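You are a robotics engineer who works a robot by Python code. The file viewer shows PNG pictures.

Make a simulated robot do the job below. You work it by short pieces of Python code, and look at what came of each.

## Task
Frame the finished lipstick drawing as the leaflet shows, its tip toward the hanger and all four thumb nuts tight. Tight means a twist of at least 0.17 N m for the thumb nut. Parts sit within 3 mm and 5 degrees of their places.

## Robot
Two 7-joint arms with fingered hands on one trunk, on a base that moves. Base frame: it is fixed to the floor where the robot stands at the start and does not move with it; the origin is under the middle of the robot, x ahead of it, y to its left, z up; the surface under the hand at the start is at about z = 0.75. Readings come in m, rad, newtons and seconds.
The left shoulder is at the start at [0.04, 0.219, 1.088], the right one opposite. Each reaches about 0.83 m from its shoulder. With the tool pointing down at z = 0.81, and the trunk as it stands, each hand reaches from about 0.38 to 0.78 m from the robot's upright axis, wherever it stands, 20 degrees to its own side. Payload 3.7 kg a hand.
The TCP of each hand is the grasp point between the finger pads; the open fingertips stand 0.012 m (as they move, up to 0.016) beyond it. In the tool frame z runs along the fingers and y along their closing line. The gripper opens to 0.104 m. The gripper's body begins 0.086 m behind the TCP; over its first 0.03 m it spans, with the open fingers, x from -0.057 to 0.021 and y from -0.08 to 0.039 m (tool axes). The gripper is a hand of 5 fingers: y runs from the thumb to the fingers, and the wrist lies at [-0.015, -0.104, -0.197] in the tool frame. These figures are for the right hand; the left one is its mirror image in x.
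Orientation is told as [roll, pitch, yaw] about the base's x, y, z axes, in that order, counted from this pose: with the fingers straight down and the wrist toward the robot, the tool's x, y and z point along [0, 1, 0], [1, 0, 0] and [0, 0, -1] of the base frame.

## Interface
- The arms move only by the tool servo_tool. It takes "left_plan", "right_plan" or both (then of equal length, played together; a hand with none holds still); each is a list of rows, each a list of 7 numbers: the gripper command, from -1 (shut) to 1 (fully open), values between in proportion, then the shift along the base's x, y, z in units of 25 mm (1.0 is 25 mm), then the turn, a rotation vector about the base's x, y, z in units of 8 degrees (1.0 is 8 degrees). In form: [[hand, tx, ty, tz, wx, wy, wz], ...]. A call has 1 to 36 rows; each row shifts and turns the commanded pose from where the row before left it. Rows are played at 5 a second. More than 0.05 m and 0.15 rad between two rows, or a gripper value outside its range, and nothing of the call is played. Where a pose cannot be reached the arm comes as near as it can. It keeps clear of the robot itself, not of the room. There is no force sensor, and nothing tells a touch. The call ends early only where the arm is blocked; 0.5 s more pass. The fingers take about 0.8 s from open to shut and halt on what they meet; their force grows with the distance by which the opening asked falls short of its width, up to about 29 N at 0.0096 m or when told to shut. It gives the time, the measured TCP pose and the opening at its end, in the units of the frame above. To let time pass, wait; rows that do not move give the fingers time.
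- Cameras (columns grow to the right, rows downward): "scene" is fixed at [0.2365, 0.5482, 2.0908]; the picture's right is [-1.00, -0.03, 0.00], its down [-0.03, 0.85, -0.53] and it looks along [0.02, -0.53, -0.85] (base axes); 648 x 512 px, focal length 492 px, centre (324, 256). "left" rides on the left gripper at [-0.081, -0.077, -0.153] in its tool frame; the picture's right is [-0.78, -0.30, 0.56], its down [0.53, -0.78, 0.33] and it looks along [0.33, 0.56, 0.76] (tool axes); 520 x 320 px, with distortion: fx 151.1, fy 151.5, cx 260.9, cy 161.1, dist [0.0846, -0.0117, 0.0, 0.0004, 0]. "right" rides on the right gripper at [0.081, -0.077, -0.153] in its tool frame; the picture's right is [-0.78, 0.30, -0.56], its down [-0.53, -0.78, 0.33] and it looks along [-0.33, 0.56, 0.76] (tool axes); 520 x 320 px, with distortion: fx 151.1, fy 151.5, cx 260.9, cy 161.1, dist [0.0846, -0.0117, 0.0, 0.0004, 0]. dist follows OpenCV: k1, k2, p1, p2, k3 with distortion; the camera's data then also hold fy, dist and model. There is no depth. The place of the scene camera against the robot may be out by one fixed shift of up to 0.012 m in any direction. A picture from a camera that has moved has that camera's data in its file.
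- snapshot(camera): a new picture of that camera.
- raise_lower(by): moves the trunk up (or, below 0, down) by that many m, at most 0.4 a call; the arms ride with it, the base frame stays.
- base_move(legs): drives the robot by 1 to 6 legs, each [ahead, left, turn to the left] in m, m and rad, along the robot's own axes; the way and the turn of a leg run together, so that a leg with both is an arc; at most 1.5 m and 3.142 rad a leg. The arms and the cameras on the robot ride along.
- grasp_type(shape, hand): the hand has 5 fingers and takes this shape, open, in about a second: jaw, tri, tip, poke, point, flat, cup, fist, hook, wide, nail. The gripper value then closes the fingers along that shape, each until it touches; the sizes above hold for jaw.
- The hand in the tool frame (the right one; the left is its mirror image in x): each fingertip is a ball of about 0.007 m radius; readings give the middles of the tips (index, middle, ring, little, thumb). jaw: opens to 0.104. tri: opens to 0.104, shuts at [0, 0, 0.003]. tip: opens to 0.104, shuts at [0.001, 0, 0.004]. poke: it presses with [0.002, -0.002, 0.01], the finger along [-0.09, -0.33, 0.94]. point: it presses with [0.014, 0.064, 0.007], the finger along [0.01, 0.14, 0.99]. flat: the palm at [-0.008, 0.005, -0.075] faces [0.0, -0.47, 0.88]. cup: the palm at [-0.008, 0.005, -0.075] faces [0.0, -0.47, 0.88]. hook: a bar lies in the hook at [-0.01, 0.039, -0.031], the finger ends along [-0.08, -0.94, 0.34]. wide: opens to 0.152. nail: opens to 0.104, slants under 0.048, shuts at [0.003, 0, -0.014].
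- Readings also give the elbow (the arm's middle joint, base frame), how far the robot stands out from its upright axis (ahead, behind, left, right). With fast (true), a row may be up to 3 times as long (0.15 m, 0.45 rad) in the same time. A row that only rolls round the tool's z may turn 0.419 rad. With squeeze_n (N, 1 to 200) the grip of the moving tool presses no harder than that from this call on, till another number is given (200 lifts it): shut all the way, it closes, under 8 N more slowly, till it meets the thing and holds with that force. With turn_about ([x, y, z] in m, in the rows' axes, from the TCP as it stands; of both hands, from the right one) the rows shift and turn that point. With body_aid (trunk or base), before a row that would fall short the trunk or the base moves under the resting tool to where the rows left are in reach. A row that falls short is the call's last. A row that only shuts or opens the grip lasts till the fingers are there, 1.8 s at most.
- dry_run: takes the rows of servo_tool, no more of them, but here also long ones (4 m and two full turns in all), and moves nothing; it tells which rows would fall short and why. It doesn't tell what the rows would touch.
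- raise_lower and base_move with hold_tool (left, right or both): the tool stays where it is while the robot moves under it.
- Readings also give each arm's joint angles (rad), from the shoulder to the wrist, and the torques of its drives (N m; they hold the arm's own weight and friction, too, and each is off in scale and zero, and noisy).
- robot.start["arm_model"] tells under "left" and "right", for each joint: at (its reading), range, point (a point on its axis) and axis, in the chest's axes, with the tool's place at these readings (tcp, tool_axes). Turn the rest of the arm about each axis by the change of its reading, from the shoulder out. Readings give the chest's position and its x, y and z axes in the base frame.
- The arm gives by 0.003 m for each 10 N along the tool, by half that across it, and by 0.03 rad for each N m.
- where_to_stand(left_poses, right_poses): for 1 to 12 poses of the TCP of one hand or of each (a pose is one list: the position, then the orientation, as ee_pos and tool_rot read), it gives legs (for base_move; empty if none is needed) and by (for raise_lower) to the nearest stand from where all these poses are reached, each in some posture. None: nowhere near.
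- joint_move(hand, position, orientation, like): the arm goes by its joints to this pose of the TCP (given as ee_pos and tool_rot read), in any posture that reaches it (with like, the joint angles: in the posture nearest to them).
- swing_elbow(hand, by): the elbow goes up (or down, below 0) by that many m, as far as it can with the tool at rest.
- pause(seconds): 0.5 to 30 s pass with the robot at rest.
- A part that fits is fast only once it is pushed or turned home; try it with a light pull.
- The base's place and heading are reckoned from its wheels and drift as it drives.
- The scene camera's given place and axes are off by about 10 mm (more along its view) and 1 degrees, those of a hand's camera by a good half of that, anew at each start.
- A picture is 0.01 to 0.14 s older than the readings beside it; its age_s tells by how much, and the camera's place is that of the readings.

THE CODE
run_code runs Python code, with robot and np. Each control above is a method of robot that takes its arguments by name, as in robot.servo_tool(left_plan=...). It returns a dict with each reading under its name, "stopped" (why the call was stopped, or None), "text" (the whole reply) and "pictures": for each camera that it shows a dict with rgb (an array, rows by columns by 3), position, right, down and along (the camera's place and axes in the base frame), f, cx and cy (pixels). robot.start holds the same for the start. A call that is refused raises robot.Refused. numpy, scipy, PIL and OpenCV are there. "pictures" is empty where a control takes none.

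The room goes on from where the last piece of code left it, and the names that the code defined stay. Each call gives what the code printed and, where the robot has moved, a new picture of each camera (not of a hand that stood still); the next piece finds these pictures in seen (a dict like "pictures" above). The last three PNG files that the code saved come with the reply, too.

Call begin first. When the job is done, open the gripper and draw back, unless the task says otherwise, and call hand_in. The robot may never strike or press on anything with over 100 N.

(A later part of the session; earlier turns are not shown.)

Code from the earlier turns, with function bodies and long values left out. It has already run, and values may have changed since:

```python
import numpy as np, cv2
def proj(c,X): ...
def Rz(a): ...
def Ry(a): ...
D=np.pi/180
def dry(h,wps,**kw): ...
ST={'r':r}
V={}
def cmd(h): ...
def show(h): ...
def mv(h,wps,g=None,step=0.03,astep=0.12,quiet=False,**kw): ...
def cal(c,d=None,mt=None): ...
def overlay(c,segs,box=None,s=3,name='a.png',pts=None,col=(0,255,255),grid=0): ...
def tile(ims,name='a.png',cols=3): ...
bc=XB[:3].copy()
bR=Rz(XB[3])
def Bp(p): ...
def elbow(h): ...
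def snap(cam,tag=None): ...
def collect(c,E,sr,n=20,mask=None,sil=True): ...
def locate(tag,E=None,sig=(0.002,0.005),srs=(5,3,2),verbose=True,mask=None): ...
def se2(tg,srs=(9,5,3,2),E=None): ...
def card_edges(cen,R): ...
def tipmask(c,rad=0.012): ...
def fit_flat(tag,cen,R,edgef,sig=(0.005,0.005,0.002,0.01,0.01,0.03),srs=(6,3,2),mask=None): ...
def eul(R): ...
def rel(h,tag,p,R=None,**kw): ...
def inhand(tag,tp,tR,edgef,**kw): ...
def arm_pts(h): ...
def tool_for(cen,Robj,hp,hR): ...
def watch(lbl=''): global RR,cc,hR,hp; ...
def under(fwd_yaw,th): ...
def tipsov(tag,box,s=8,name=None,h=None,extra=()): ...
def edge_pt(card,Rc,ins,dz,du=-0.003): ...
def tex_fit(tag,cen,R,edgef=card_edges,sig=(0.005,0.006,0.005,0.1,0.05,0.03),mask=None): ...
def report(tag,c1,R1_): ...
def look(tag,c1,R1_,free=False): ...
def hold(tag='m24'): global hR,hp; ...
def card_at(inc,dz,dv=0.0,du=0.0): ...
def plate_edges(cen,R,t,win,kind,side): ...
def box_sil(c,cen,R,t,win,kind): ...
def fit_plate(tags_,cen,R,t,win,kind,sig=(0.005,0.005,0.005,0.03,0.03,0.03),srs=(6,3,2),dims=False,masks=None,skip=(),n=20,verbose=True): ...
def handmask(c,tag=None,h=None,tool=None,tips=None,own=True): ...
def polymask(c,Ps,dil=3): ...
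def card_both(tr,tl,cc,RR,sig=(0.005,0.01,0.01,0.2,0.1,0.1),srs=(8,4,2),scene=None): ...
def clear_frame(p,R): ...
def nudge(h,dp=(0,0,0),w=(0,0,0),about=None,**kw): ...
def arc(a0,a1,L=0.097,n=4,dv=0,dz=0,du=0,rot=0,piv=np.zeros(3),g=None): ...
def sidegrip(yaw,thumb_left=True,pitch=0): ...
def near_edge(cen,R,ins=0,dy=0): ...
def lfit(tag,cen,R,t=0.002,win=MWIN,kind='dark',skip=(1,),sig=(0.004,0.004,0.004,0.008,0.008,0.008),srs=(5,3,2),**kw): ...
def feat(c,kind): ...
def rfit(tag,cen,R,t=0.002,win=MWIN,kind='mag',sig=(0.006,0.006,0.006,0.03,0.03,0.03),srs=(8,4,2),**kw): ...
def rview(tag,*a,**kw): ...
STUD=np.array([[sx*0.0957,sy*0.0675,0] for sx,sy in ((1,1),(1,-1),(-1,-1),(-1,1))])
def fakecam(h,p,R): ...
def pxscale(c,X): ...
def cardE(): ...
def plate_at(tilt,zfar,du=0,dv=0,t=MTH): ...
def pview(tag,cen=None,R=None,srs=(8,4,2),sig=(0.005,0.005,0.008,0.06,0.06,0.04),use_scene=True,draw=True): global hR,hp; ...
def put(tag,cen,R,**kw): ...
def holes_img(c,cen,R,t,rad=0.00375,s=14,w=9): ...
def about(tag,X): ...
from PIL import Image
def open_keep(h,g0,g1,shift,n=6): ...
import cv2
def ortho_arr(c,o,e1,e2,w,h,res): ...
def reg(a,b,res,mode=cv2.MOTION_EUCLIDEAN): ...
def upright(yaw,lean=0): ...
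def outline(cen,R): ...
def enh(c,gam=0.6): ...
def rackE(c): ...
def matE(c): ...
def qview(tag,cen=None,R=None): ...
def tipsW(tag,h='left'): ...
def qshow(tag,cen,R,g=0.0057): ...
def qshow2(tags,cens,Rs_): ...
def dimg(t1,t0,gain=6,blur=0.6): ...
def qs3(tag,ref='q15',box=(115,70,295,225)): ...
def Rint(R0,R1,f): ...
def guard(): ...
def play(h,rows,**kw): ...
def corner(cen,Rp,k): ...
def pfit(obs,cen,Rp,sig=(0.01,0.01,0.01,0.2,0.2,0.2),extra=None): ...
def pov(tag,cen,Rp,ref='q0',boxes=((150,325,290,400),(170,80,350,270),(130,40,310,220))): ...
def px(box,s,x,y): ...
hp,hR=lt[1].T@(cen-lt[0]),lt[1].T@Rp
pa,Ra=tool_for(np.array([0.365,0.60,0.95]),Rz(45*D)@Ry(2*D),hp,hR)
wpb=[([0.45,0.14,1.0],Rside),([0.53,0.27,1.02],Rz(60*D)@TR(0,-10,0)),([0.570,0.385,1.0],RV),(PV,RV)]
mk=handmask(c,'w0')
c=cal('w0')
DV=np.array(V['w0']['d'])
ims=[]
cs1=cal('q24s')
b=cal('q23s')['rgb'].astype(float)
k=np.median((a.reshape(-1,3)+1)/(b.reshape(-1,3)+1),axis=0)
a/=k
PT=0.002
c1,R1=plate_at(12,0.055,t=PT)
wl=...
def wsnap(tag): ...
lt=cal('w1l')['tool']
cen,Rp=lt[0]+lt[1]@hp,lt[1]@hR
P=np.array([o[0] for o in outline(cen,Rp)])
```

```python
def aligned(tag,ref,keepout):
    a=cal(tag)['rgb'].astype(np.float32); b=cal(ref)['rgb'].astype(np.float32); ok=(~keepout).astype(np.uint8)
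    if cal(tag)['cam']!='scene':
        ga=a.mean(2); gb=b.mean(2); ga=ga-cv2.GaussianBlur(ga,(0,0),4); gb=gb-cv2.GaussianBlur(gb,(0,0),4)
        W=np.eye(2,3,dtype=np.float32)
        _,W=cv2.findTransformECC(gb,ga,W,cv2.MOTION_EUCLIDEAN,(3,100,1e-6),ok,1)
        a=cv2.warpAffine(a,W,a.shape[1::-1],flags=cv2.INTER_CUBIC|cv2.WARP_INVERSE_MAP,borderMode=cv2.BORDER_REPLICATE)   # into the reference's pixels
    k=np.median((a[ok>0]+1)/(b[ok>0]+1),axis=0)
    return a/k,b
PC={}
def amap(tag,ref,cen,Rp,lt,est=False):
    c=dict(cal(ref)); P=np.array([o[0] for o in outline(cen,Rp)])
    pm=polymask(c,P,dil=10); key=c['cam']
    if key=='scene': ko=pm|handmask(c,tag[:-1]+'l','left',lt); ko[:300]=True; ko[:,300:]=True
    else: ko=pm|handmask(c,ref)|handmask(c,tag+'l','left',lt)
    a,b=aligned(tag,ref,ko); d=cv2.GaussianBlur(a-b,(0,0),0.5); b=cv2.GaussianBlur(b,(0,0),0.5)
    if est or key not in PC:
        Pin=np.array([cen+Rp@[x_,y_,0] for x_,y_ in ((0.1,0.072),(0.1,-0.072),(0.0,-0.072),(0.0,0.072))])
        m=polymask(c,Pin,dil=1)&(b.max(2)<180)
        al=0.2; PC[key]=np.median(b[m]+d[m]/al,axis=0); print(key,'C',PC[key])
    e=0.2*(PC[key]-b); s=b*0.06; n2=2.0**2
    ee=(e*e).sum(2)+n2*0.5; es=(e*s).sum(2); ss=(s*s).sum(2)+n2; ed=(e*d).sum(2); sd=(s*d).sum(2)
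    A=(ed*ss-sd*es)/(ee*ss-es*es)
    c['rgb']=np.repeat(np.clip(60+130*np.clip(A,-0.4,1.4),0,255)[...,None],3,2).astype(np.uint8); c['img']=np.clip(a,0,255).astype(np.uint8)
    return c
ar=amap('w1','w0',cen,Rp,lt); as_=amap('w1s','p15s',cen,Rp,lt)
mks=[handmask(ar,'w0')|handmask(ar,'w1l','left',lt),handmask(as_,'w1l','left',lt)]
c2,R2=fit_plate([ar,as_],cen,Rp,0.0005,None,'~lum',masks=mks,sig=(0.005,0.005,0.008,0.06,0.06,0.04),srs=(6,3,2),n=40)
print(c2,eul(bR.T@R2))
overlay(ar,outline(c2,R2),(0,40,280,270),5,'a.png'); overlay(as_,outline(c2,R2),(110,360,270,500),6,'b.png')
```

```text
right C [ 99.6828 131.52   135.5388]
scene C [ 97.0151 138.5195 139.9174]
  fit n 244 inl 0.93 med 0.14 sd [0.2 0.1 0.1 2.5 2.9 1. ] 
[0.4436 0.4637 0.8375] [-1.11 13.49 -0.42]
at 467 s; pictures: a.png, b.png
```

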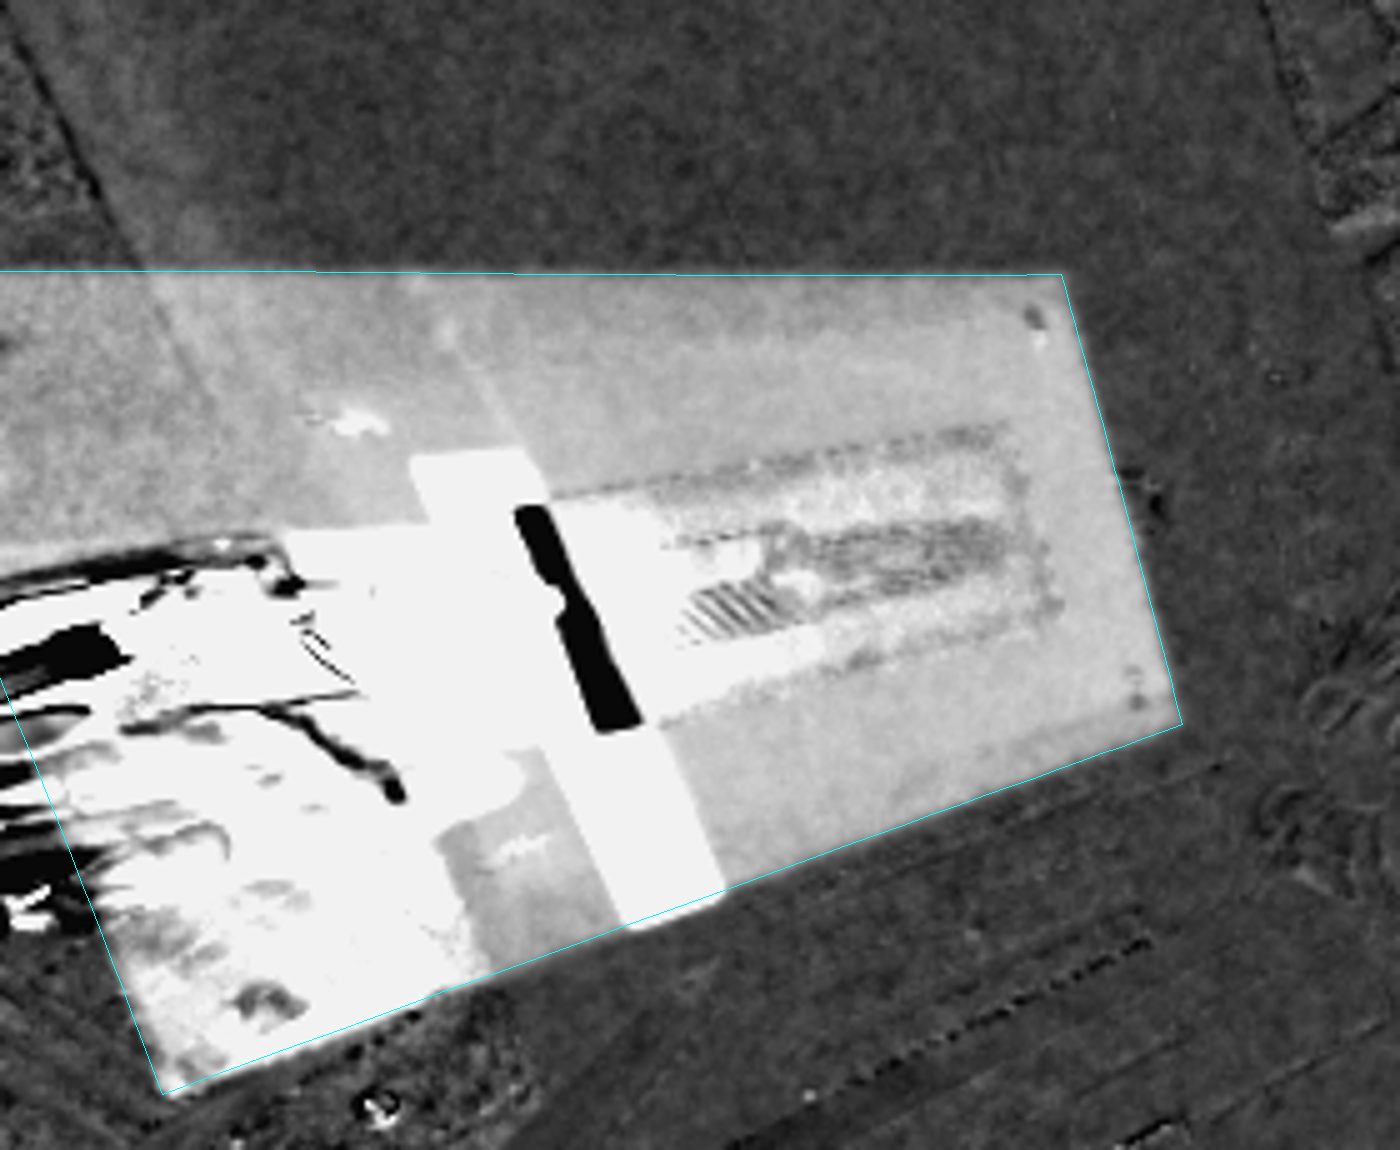

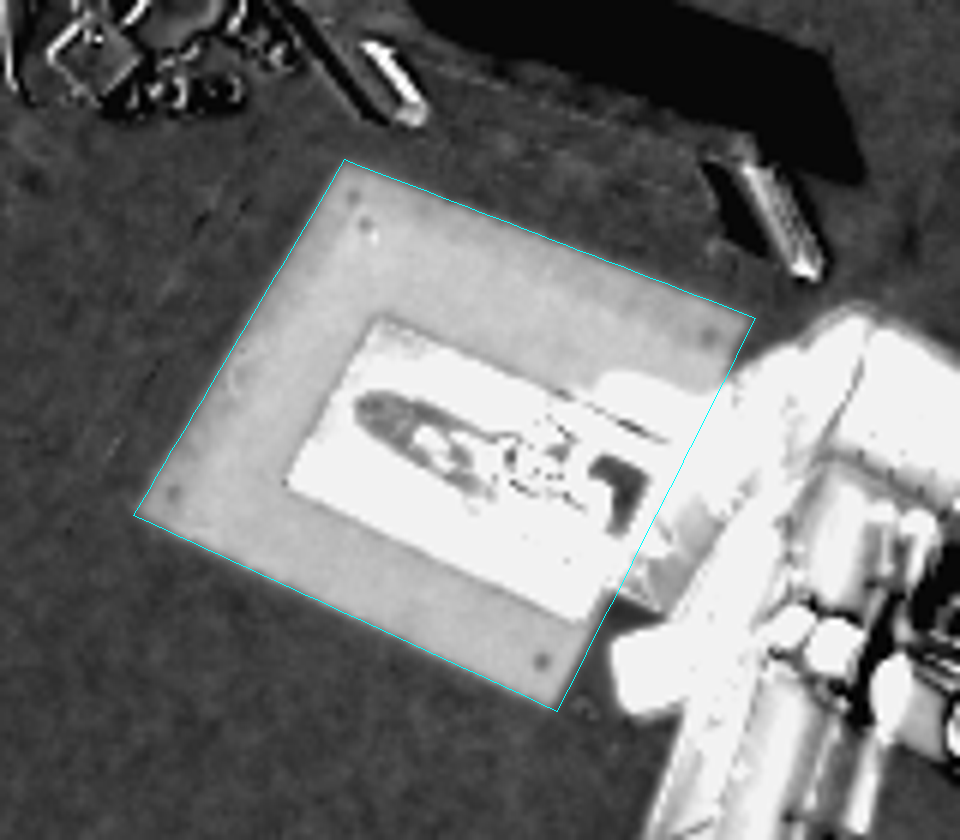

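```python
def gview(tag,cen=None,Rp=None,srs=(6,3,2),new=True,draw=True,sig=(0.005,0.005,0.008,0.06,0.06,0.04)):
    global hp,hR
    if new: wsnap(tag)
    lt=cal(tag+'l')['tool']
    if cen is None: cen,Rp=lt[0]+lt[1]@hp,lt[1]@hR
    ar=amap(tag,'w0',cen,Rp,lt); as_=amap(tag+'s','p15s',cen,Rp,lt)
    mks=[handmask(ar,'w0')|handmask(ar,tag+'l','left',lt),handmask(as_,tag+'l','left',lt)]
    cen,Rp=fit_plate([ar,as_],cen,Rp,0.0005,None,'~lum',masks=mks,sig=sig,srs=srs,n=40)
    hp,hR=lt[1].T@(cen-lt[0]),lt[1].T@Rp
    Hh=(cen+(STUD-[0,0,PT/2])@Rp.T-bc)@bR-STUD
    print('   rot',eul(bR.T@Rp),'holes-studs FL,FR,NR,NL (z: underside above board)',np.round(Hh*1000,1).tolist(),'edge in tool',np.round(1000*lt[1].T@(near_edge(cen,Rp)-lt[0]),1))
    if draw:
        overlay(ar,outline(cen,Rp),(0,60,270,260),4,'a.png')
        ci=dict(ar); ci['rgb']=ar['img']
        tile(holes_img(ar,cen,Rp,0,rad=0.0035)+holes_img(ci,cen,Rp,0,rad=0.0035),'b.png',4)
    return cen,Rp
cen,Rp=gview('w1',c2,R2,new=False,draw=False)
c1,R1=plate_at(13,0.033,t=PT)
put('w1',c1,R1,step=0.006)
cen,Rp=gview('w2')
```

```text
fit n 245 inl 0.93 med 0.14 sd [0.2 0.1 0.1 2.5 2.9 1. ] 
   rot [-1.09 13.48 -0.42] holes-studs FL,FR,NR,NL (z: underside above board) [[-1.7, -4.4, 46.8], [-2.1, -4.4, 49.3], [3.2, -3.0, 93.9], [3.6, -3.0, 91.4]] edge in tool [  5.5   7.9 -59. ]
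left p [0.3996 0.4683 0.8357] rpy [-42.6  64.4 134.2] err [ 2.2 -0.7 -2.1 -0.4  0.  -0.2] open 0.0001 q [ 1.54 -0.02 -1.86  1.76  0.82 -1.39 -1.86] t 468.6
  fit n 252 inl 0.92 med 0.18 sd [0.1 0.1 0.1 2.8 2.7 1.1] 
   rot [ 0.01 15.43 -0.74] holes-studs FL,FR,NR,NL (z: underside above board) [[0.7, -1.2, 28.1], [-1.0, -1.2, 28.1], [5.9, 1.2, 79.1], [7.6, 1.2, 79.1]] edge in tool [  3.3   5.1 -57.9]
at 469 s; pictures: scene, left, a.png, b.png
```

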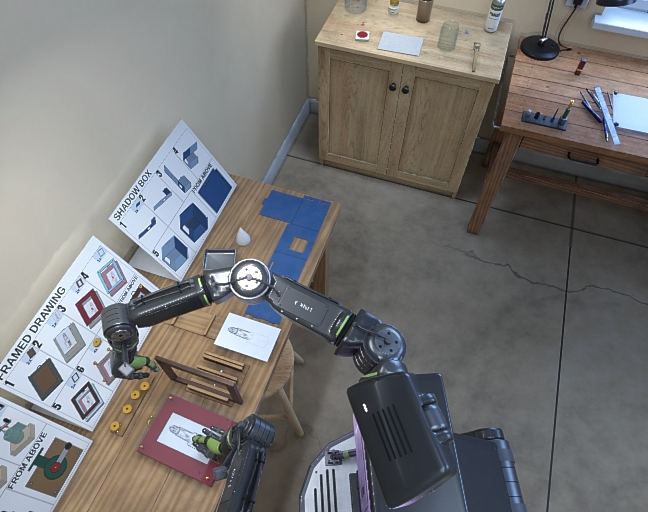

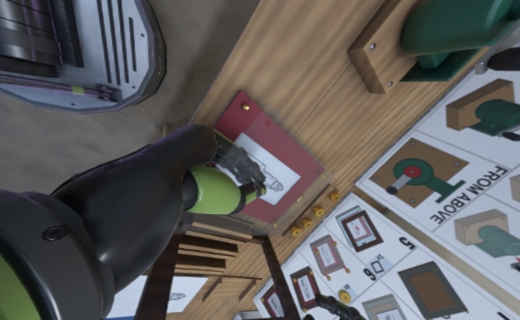

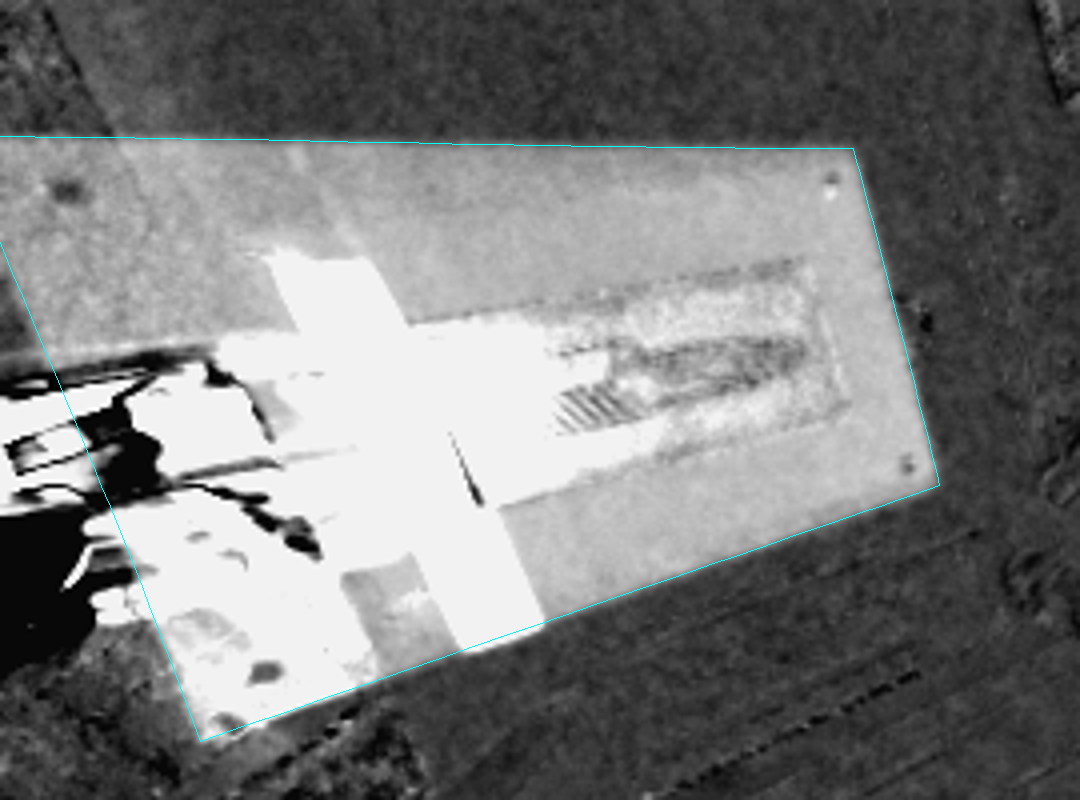

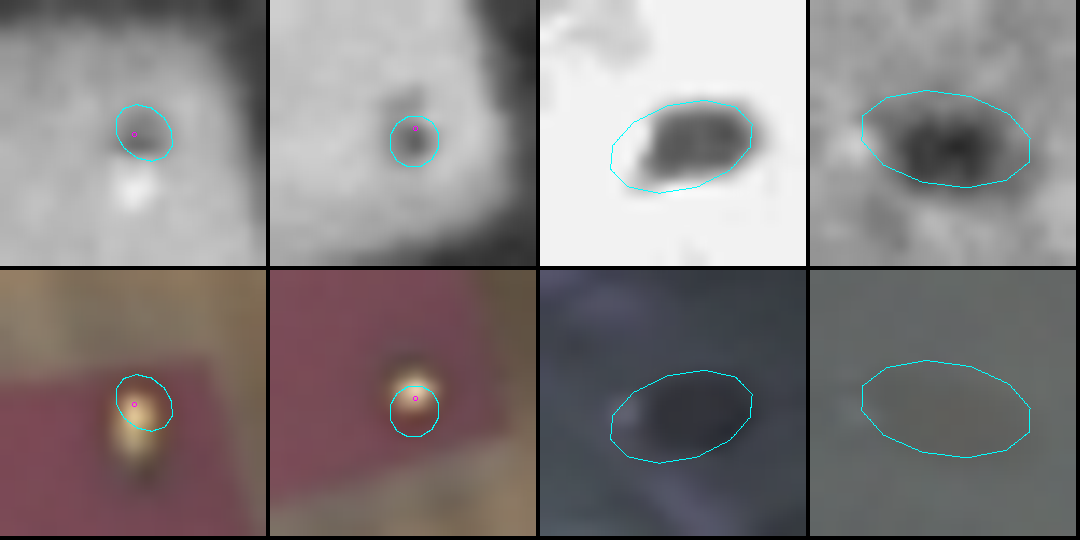

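```python
c1,R1=plate_at(14.5,0.0285,t=PT,dv=0.0002)
put('w2',c1,R1,step=0.003)
c1,R1=plate_at(13.5,0.019,t=PT,dv=0.0002)
put('w2',c1,R1,step=0.002)
cen,Rp=gview('w3')
```

```text
left p [0.3996 0.4675 0.8347] rpy [-44.4  65.  133.6] err [ 3.  -1.  -1.2 -0.4 -0.  -0. ] open 0.0001 q [ 1.53 -0.03 -1.86  1.76  0.8  -1.4  -1.83] t 469.5
left p [0.3984 0.4689 0.8236] rpy [-46.7  65.5 131.3] err [ 2.5  0.4 -0.3 -0.1 -0.1 -0.2] open 0.0001 q [ 1.45 -0.02 -1.84  1.75  0.7  -1.44 -1.86] t 471.1
  fit n 263 inl 0.95 med 0.15 sd [0.1 0.1 0.1 2.2 2.8 1.1] 
   rot [ 0.3  12.79  0.2 ] holes-studs FL,FR,NR,NL (z: underside above board) [[-0.9, 1.0, 20.8], [-0.6, 1.0, 20.1], [4.1, 0.4, 62.5], [3.8, 0.4, 63.2]] edge in tool [  4.2   7.  -58.5]
at 471 s; pictures: scene, left, a.png, b.png
```

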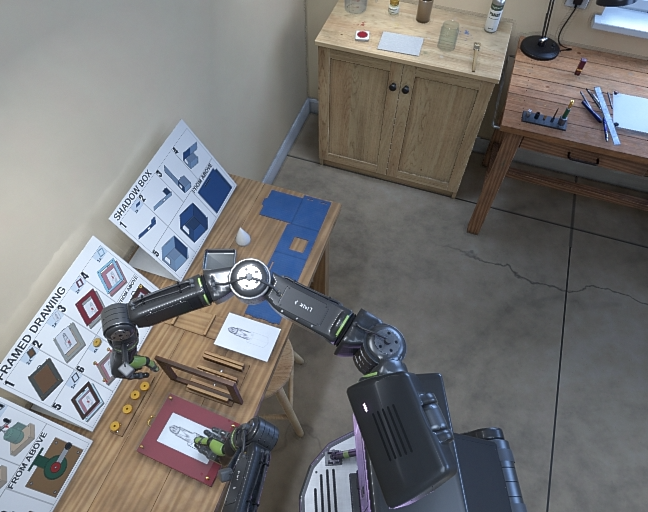

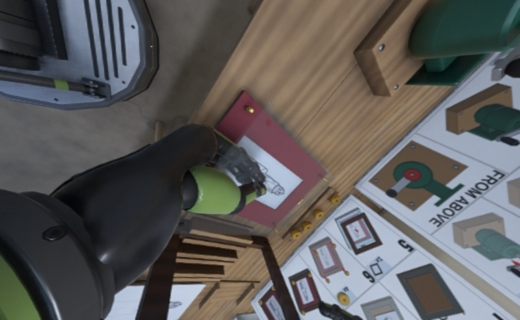

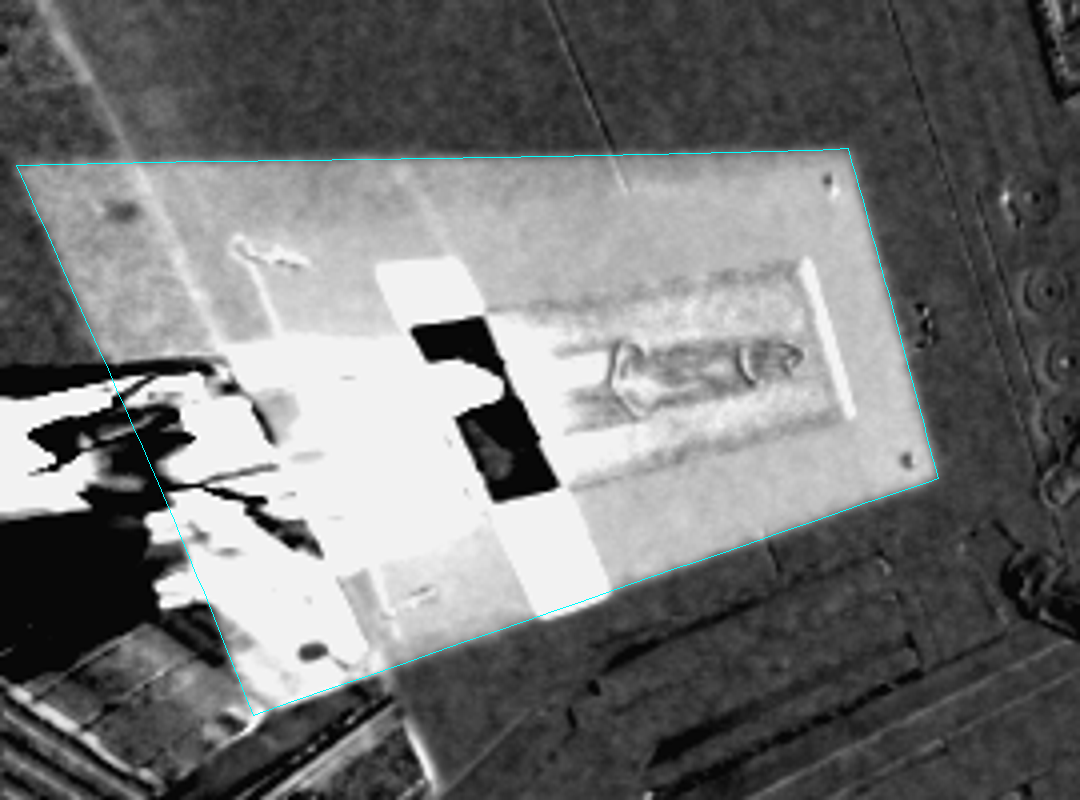

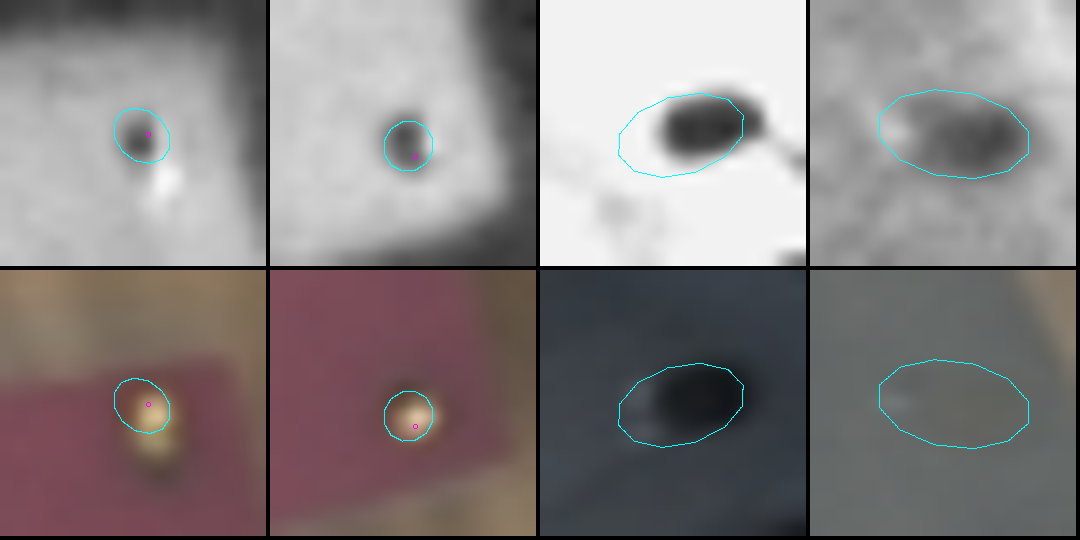

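```python
def aligned(tag,ref,keepout):
    cr=cal(ref); a=cal(tag)['rgb'].astype(np.float32); b=cr['rgb'].astype(np.float32); ok=(~keepout).astype(np.uint8)
    if cr['cam']!='scene':
        Pm=np.array([bc+bR@[x_,y_,0] for x_,y_ in ((0.135,0.095),(0.135,-0.088),(0.0,-0.088),(0.0,0.095))])
        m=polymask(cr,Pm,dil=1).astype(np.uint8)
        ga=a[...,0]-a[...,1]*1.3; gb=b[...,0]-b[...,1]*1.3; ga=ga-cv2.GaussianBlur(ga,(0,0),4); gb=gb-cv2.GaussianBlur(gb,(0,0),4)
        W=np.eye(2,3,dtype=np.float32)
        _,W=cv2.findTransformECC(gb,ga,W,cv2.MOTION_TRANSLATION,(3,100,1e-6),m,1); print('   shift px',np.round(W[:,2],2))
        a=cv2.warpAffine(a,W,a.shape[1::-1],flags=cv2.INTER_CUBIC|cv2.WARP_INVERSE_MAP,borderMode=cv2.BORDER_REPLICATE)
    k=np.median((a[ok>0]+1)/(b[ok>0]+1),axis=0)
    return a/k,b
cen,Rp=gview('w3',new=False,draw=False)
show('right')
```

```text
shift px [-0.28 -0.03]
  fit n 263 inl 0.96 med 0.16 sd [0.1 0.1 0.1 2.2 2.6 1. ] 
   rot [ 0.23 13.2   0.17] holes-studs FL,FR,NR,NL (z: underside above board) [[-0.6, 1.0, 20.4], [-0.3, 1.0, 19.9], [4.8, 0.4, 63.6], [4.5, 0.4, 64.1]] edge in tool [  3.8   5.9 -58.2]
right p [0.5712 0.3848 0.9056] rpy [ 4.9 27.1 45.9] err [ 1.2 -0.2  0.6 -0.1  0.  -0.1] open 0.0132 q [ 1.81  0.57 -1.94  0.94  1.95 -1.32  0.02] t 471.1
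at 471 s; pictures: none, as the robot has not moved
```

```python
c1,R1=plate_at(13.5,0.0195,t=PT,dv=0.0001,du=0.0001)
put('w3',c1,R1,step=0.002,quiet=True)
c1,R1=plate_at(16.5,0.0065,t=PT,dv=0.0001,du=0.0001)
put('w3',c1,R1,step=0.002,astep=0.01)
cen,Rp=gview('w4')
print(ST['r']['left_fingertips'])
Image.fromarray(enh(cal('w4l'),0.8)['rgb'][70:240,170:350]).resize((900,850),Image.BICUBIC).save('c.png')
```

```text
left p [0.4014 0.4661 0.8171] rpy [-40.5  63.2 137.1] err [ 2.9 -2.  -1.2 -0.   0.2  0.1] open 0.0001 q [ 1.45 -0.02 -1.82  1.71  0.78 -1.43 -1.91] t 473.5
   shift px [-0.27 -0.19]
  fit n 256 inl 0.95 med 0.16 sd [0.2 0.1 0.1 2.4 3.2 1.2] 
   rot [ 1.49 15.27  0.43] holes-studs FL,FR,NR,NL (z: underside above board) [[-0.3, 0.6, 11.9], [-0.2, 0.6, 8.5], [6.5, -0.8, 58.9], [6.4, -0.8, 62.3]] edge in tool [  3.7   6.6 -59.5]
[[-0.0073, 0.01, 0.0047], [0.0094, 0.0056, 0.0042], [0.0273, 0.0025, 0.0003], [0.0421, 0.0019, -0.0129], [-0.0033, -0.0024, 0.0022]]
at 473 s; pictures: scene, left, a.png, b.png, c.png
```

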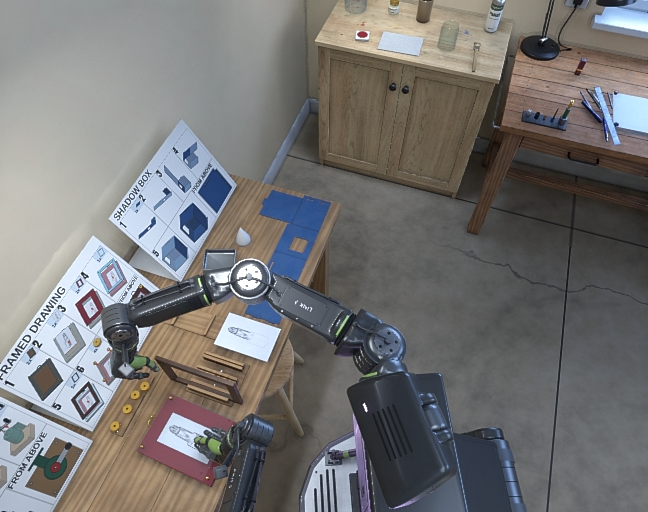

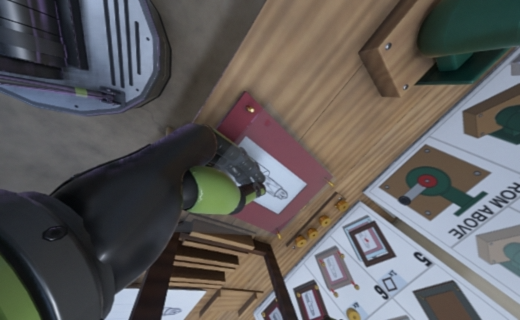

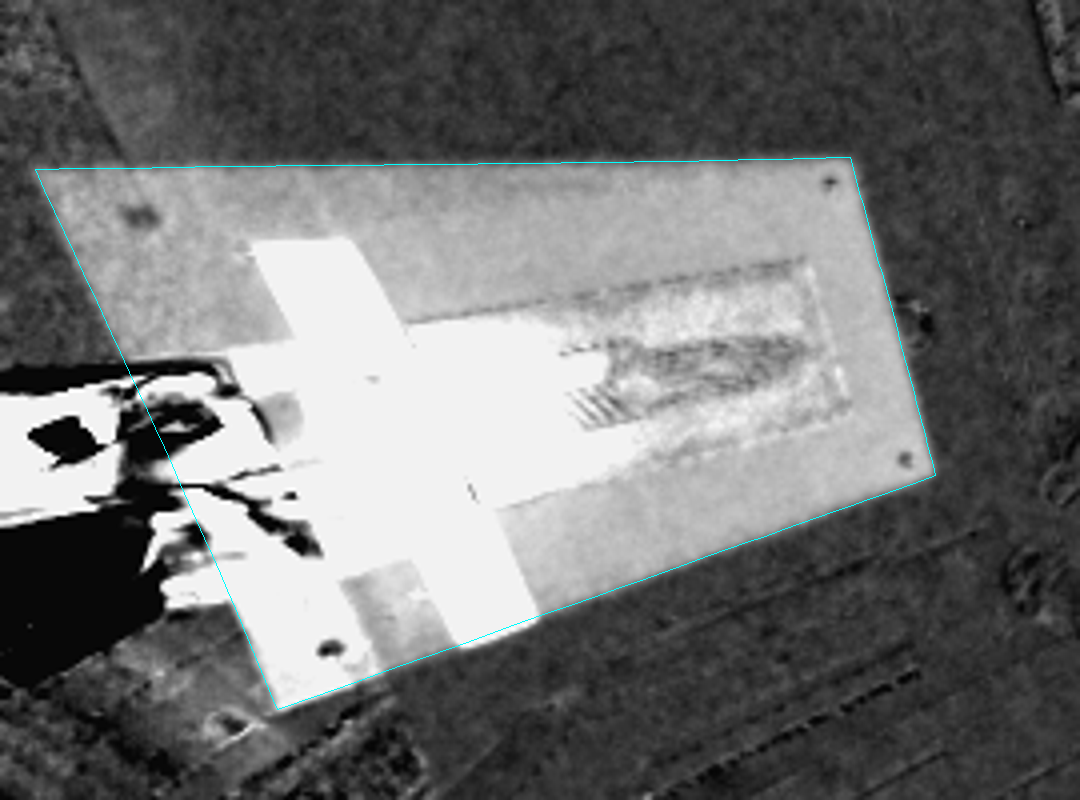

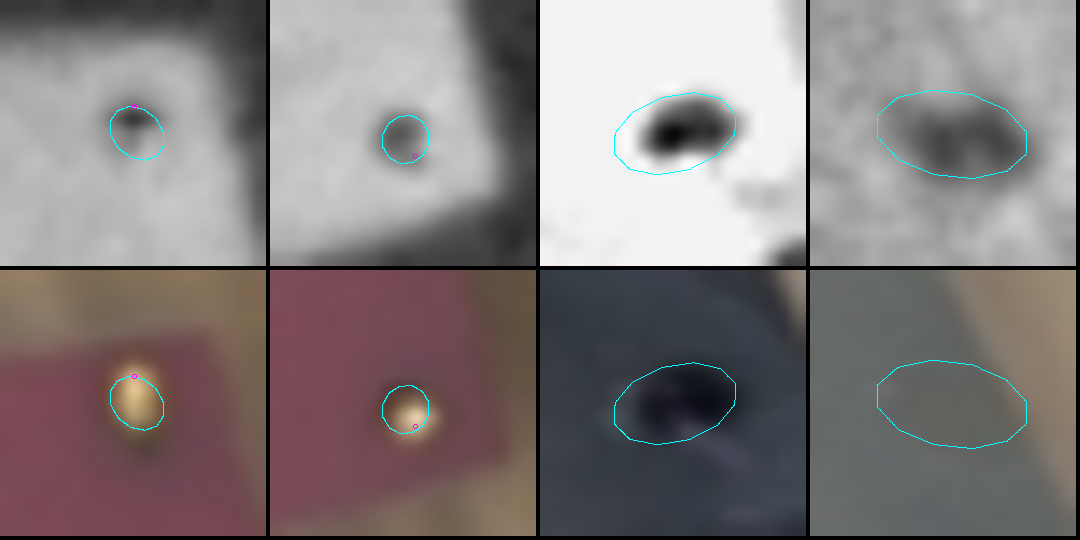

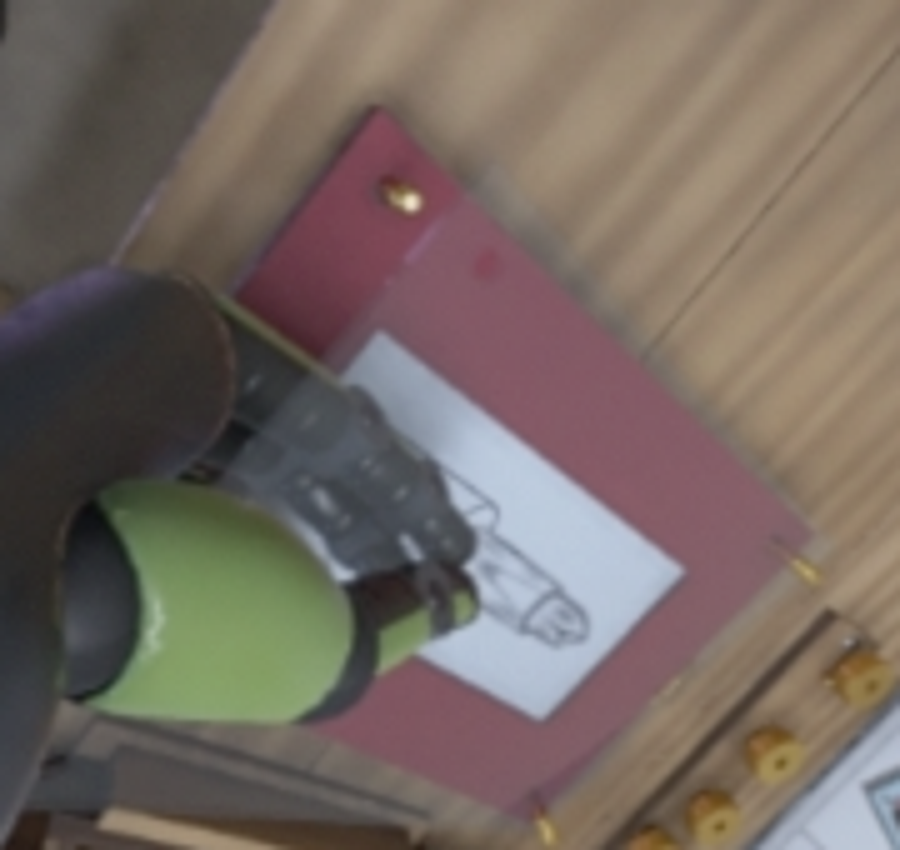

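```python
p,R=cmd('left')
for i,g in enumerate([-0.95,-0.9,-0.84,-0.78]):
    mv('left',[(p-R[:,1]*[0,0,0.0005,0.002][i],R)],g=g,step=0.01,quiet=True)
    print(ST['r']['left_fingertips'])
c1,R1=plate_at(17,0.005,t=PT)
cen,Rp=gview('w5',c1,R1,srs=(8,4,2))
Image.fromarray(enh(cal('w5l'),0.8)['rgb'][70:240,170:350]).resize((900,850),Image.BICUBIC).save('c.png')
lt=cal('w5l')['tool']; print(lt[0]+np.array(ST['r']['left_fingertips'])@lt[1].T, lt[1])
```

```text
[[-0.0065, 0.0142, 0.0044], [0.0105, 0.0089, 0.0031], [0.0285, 0.0046, 0.0], [0.0424, 0.0055, -0.0137], [-0.003, -0.0065, 0.0027]]
[[-0.0062, 0.0148, 0.0051], [0.0095, 0.01, 0.0036], [0.0278, 0.0057, 0.0004], [0.0416, 0.0056, -0.0132], [-0.0018, -0.0065, 0.002]]
[[-0.0057, 0.0149, 0.0044], [0.0105, 0.0119, 0.0037], [0.028, 0.0122, 0.0001], [0.0427, 0.012, -0.0128], [-0.0011, -0.0115, 0.0021]]
[[-0.0053, 0.0155, 0.004], [0.0105, 0.0119, 0.0037], [0.0281, 0.0127, -0.0006], [0.0423, 0.0153, -0.013], [0.0008, -0.014, 0.0029]]
   shift px [-0.18 -0.14]
  fit n 258 inl 0.95 med 0.15 sd [0.2 0.1 0.1 2.4 3.3 1.2] 
   rot [-0.3  16.07 -0.06] holes-studs FL,FR,NR,NL (z: underside above board) [[-0.1, 0.7, 6.0], [-0.1, 0.7, 6.6], [7.4, 0.9, 59.6], [7.4, 0.9, 58.9]] edge in tool [  4.    9.6 -58. ]
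[[0.3997 0.478  0.8061]
 [0.3991 0.4619 0.8048]
 [0.3931 0.4454 0.8004]
 [0.3792 0.4325 0.7982]
 [0.4077 0.4631 0.8311]] [[-0.0952 -0.328   0.9399]
 [-0.9513  0.3082  0.0112]
 [-0.2934 -0.893  -0.3414]]
at 476 s; pictures: scene, left, a.png, b.png, c.png
```

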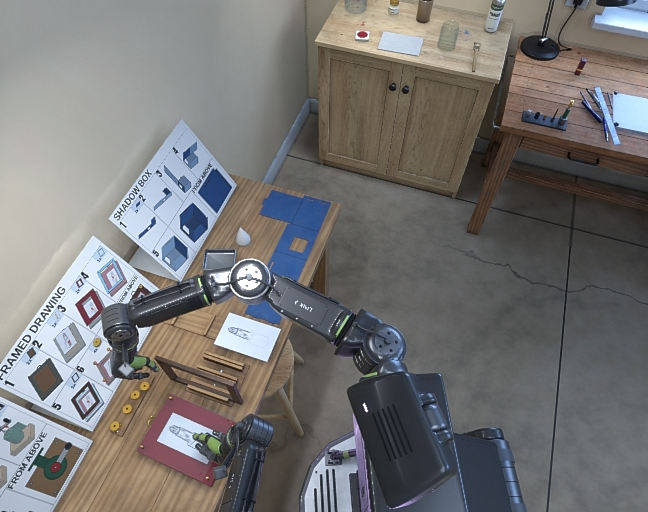

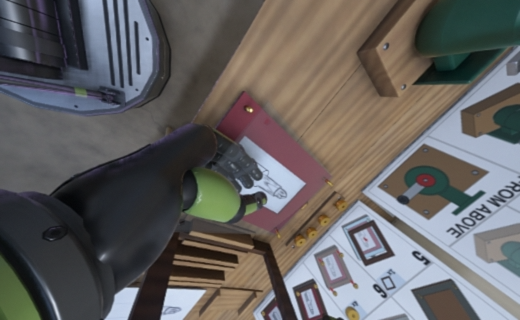

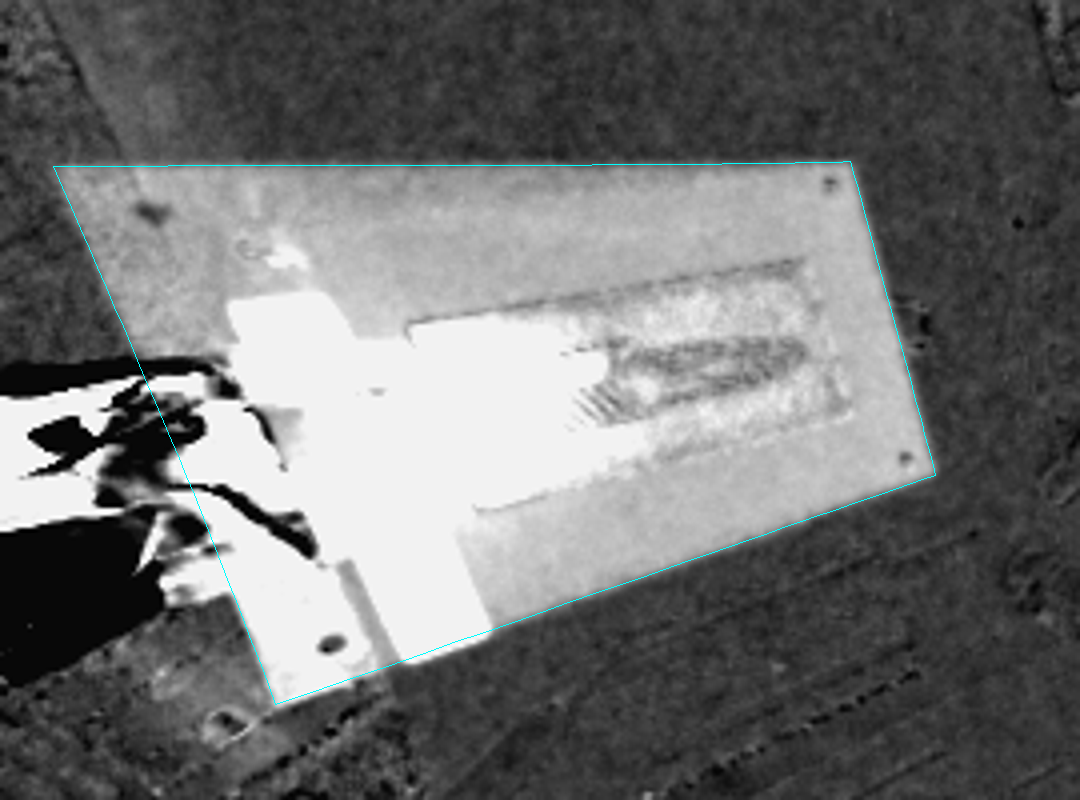

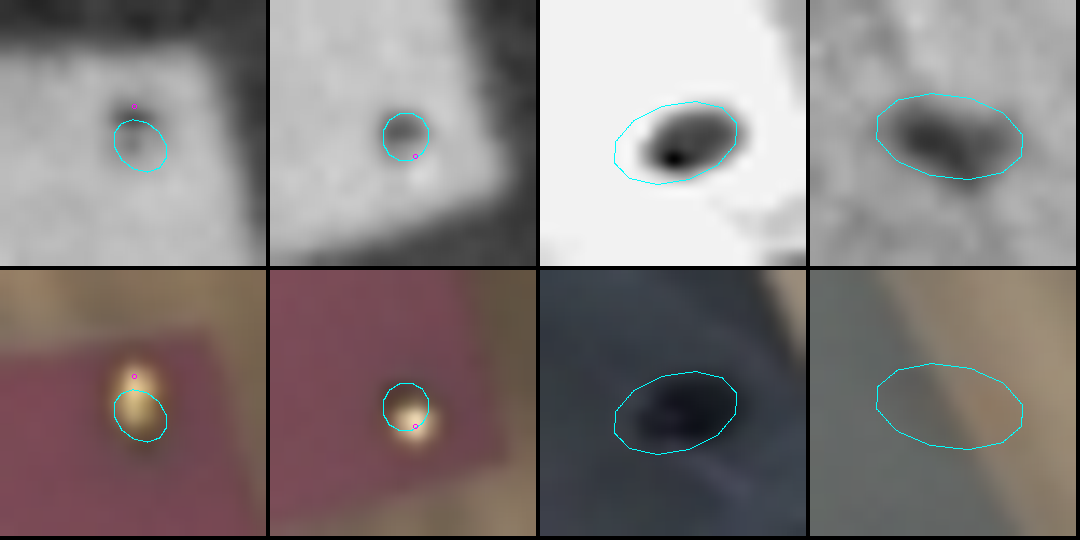

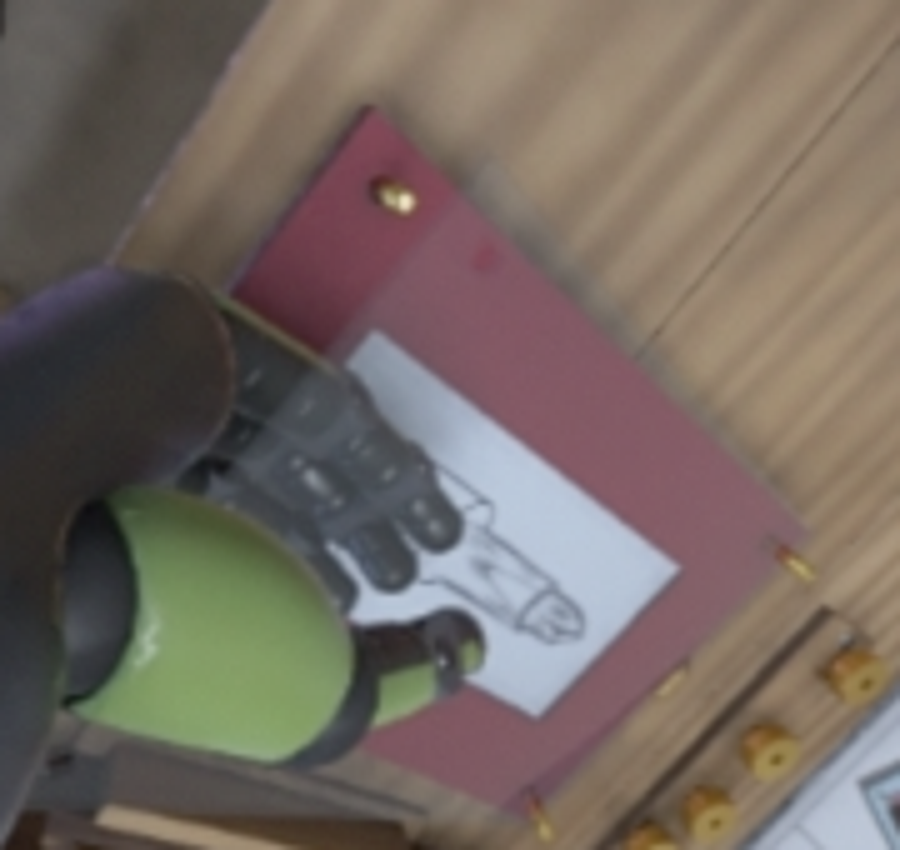

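```python
MF=np.array([0.0105,0.012,0.0037])
def finger_to(tag,X,th,**kw):
    Rh=under(1,th); kw.setdefault('step',0.003); kw.setdefault('astep',0.04)
    return rel('left',tag+'l',np.array(X)-Rh@MF,Rh,**kw)
def rest_guess(h,s):
    t_=np.degrees(np.arcsin((h-0.0014)/(s+0.0126))); return plate_at(t_,0.0014+0.0126*np.sin(t_*D),t=PT)
finger_to('w5',[0.394,0.462,0.803],22,quiet=True)
finger_to('w5',[0.374,0.462,0.796],26)
cen,Rp=gview('w6',*rest_guess(0.037,0.164),srs=(8,4,2),draw=False)
finger_to('w6',[0.355,0.462,0.790],31)
cen,Rp=gview('w7',*rest_guess(0.031,0.183),srs=(8,4,2))
Image.fromarray(enh(cal('w7l'),0.8)['rgb'][70:240,170:350]).resize((900,850),Image.BICUBIC).save('c.png')
```

```text
left p [0.3764 0.4714 0.8081] rpy [   0.3   64.4 -178.4] err [ 2.  -0.4 -0.6 -0.2 -0.3  0.2] open 0.0102 q [ 1.37  0.11 -1.7   1.8   0.88 -1.34 -1.8 ] t 479.9
   shift px [-0.18 -0.16]
  fit n 273 inl 0.94 med 0.13 sd [0.1 0.1 0.1 2.7 2.1 1. ] 
   rot [-0.62 11.36 -0.21] holes-studs FL,FR,NR,NL (z: underside above board) [[-0.1, 0.3, 3.1], [-0.3, 0.3, 4.6], [3.5, 1.0, 42.3], [3.7, 1.0, 40.8]] edge in tool [  4.1  13.7 -34.7]
left p [0.3589 0.4725 0.8016] rpy [  -0.2   58.8 -179.4] err [ 2.  -0.3 -0.9  0.  -0.  -0.1] open 0.0102 q [ 1.38  0.11 -1.68  1.8   0.98 -1.38 -1.84] t 481.8
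   shift px [-0.16 -0.16]
  fit n 272 inl 0.97 med 0.14 sd [0.1 0.1 0.1 2.6 2.3 1. ] 
   rot [-0.35  9.06 -0.26] holes-studs FL,FR,NR,NL (z: underside above board) [[0.0, 0.3, 3.3], [-0.4, 0.3, 4.1], [1.9, 1.2, 34.3], [2.4, 1.2, 33.5]] edge in tool [  5.3  10.2 -18.6]
at 482 s; pictures: scene, left, a.png, b.png, c.png
```

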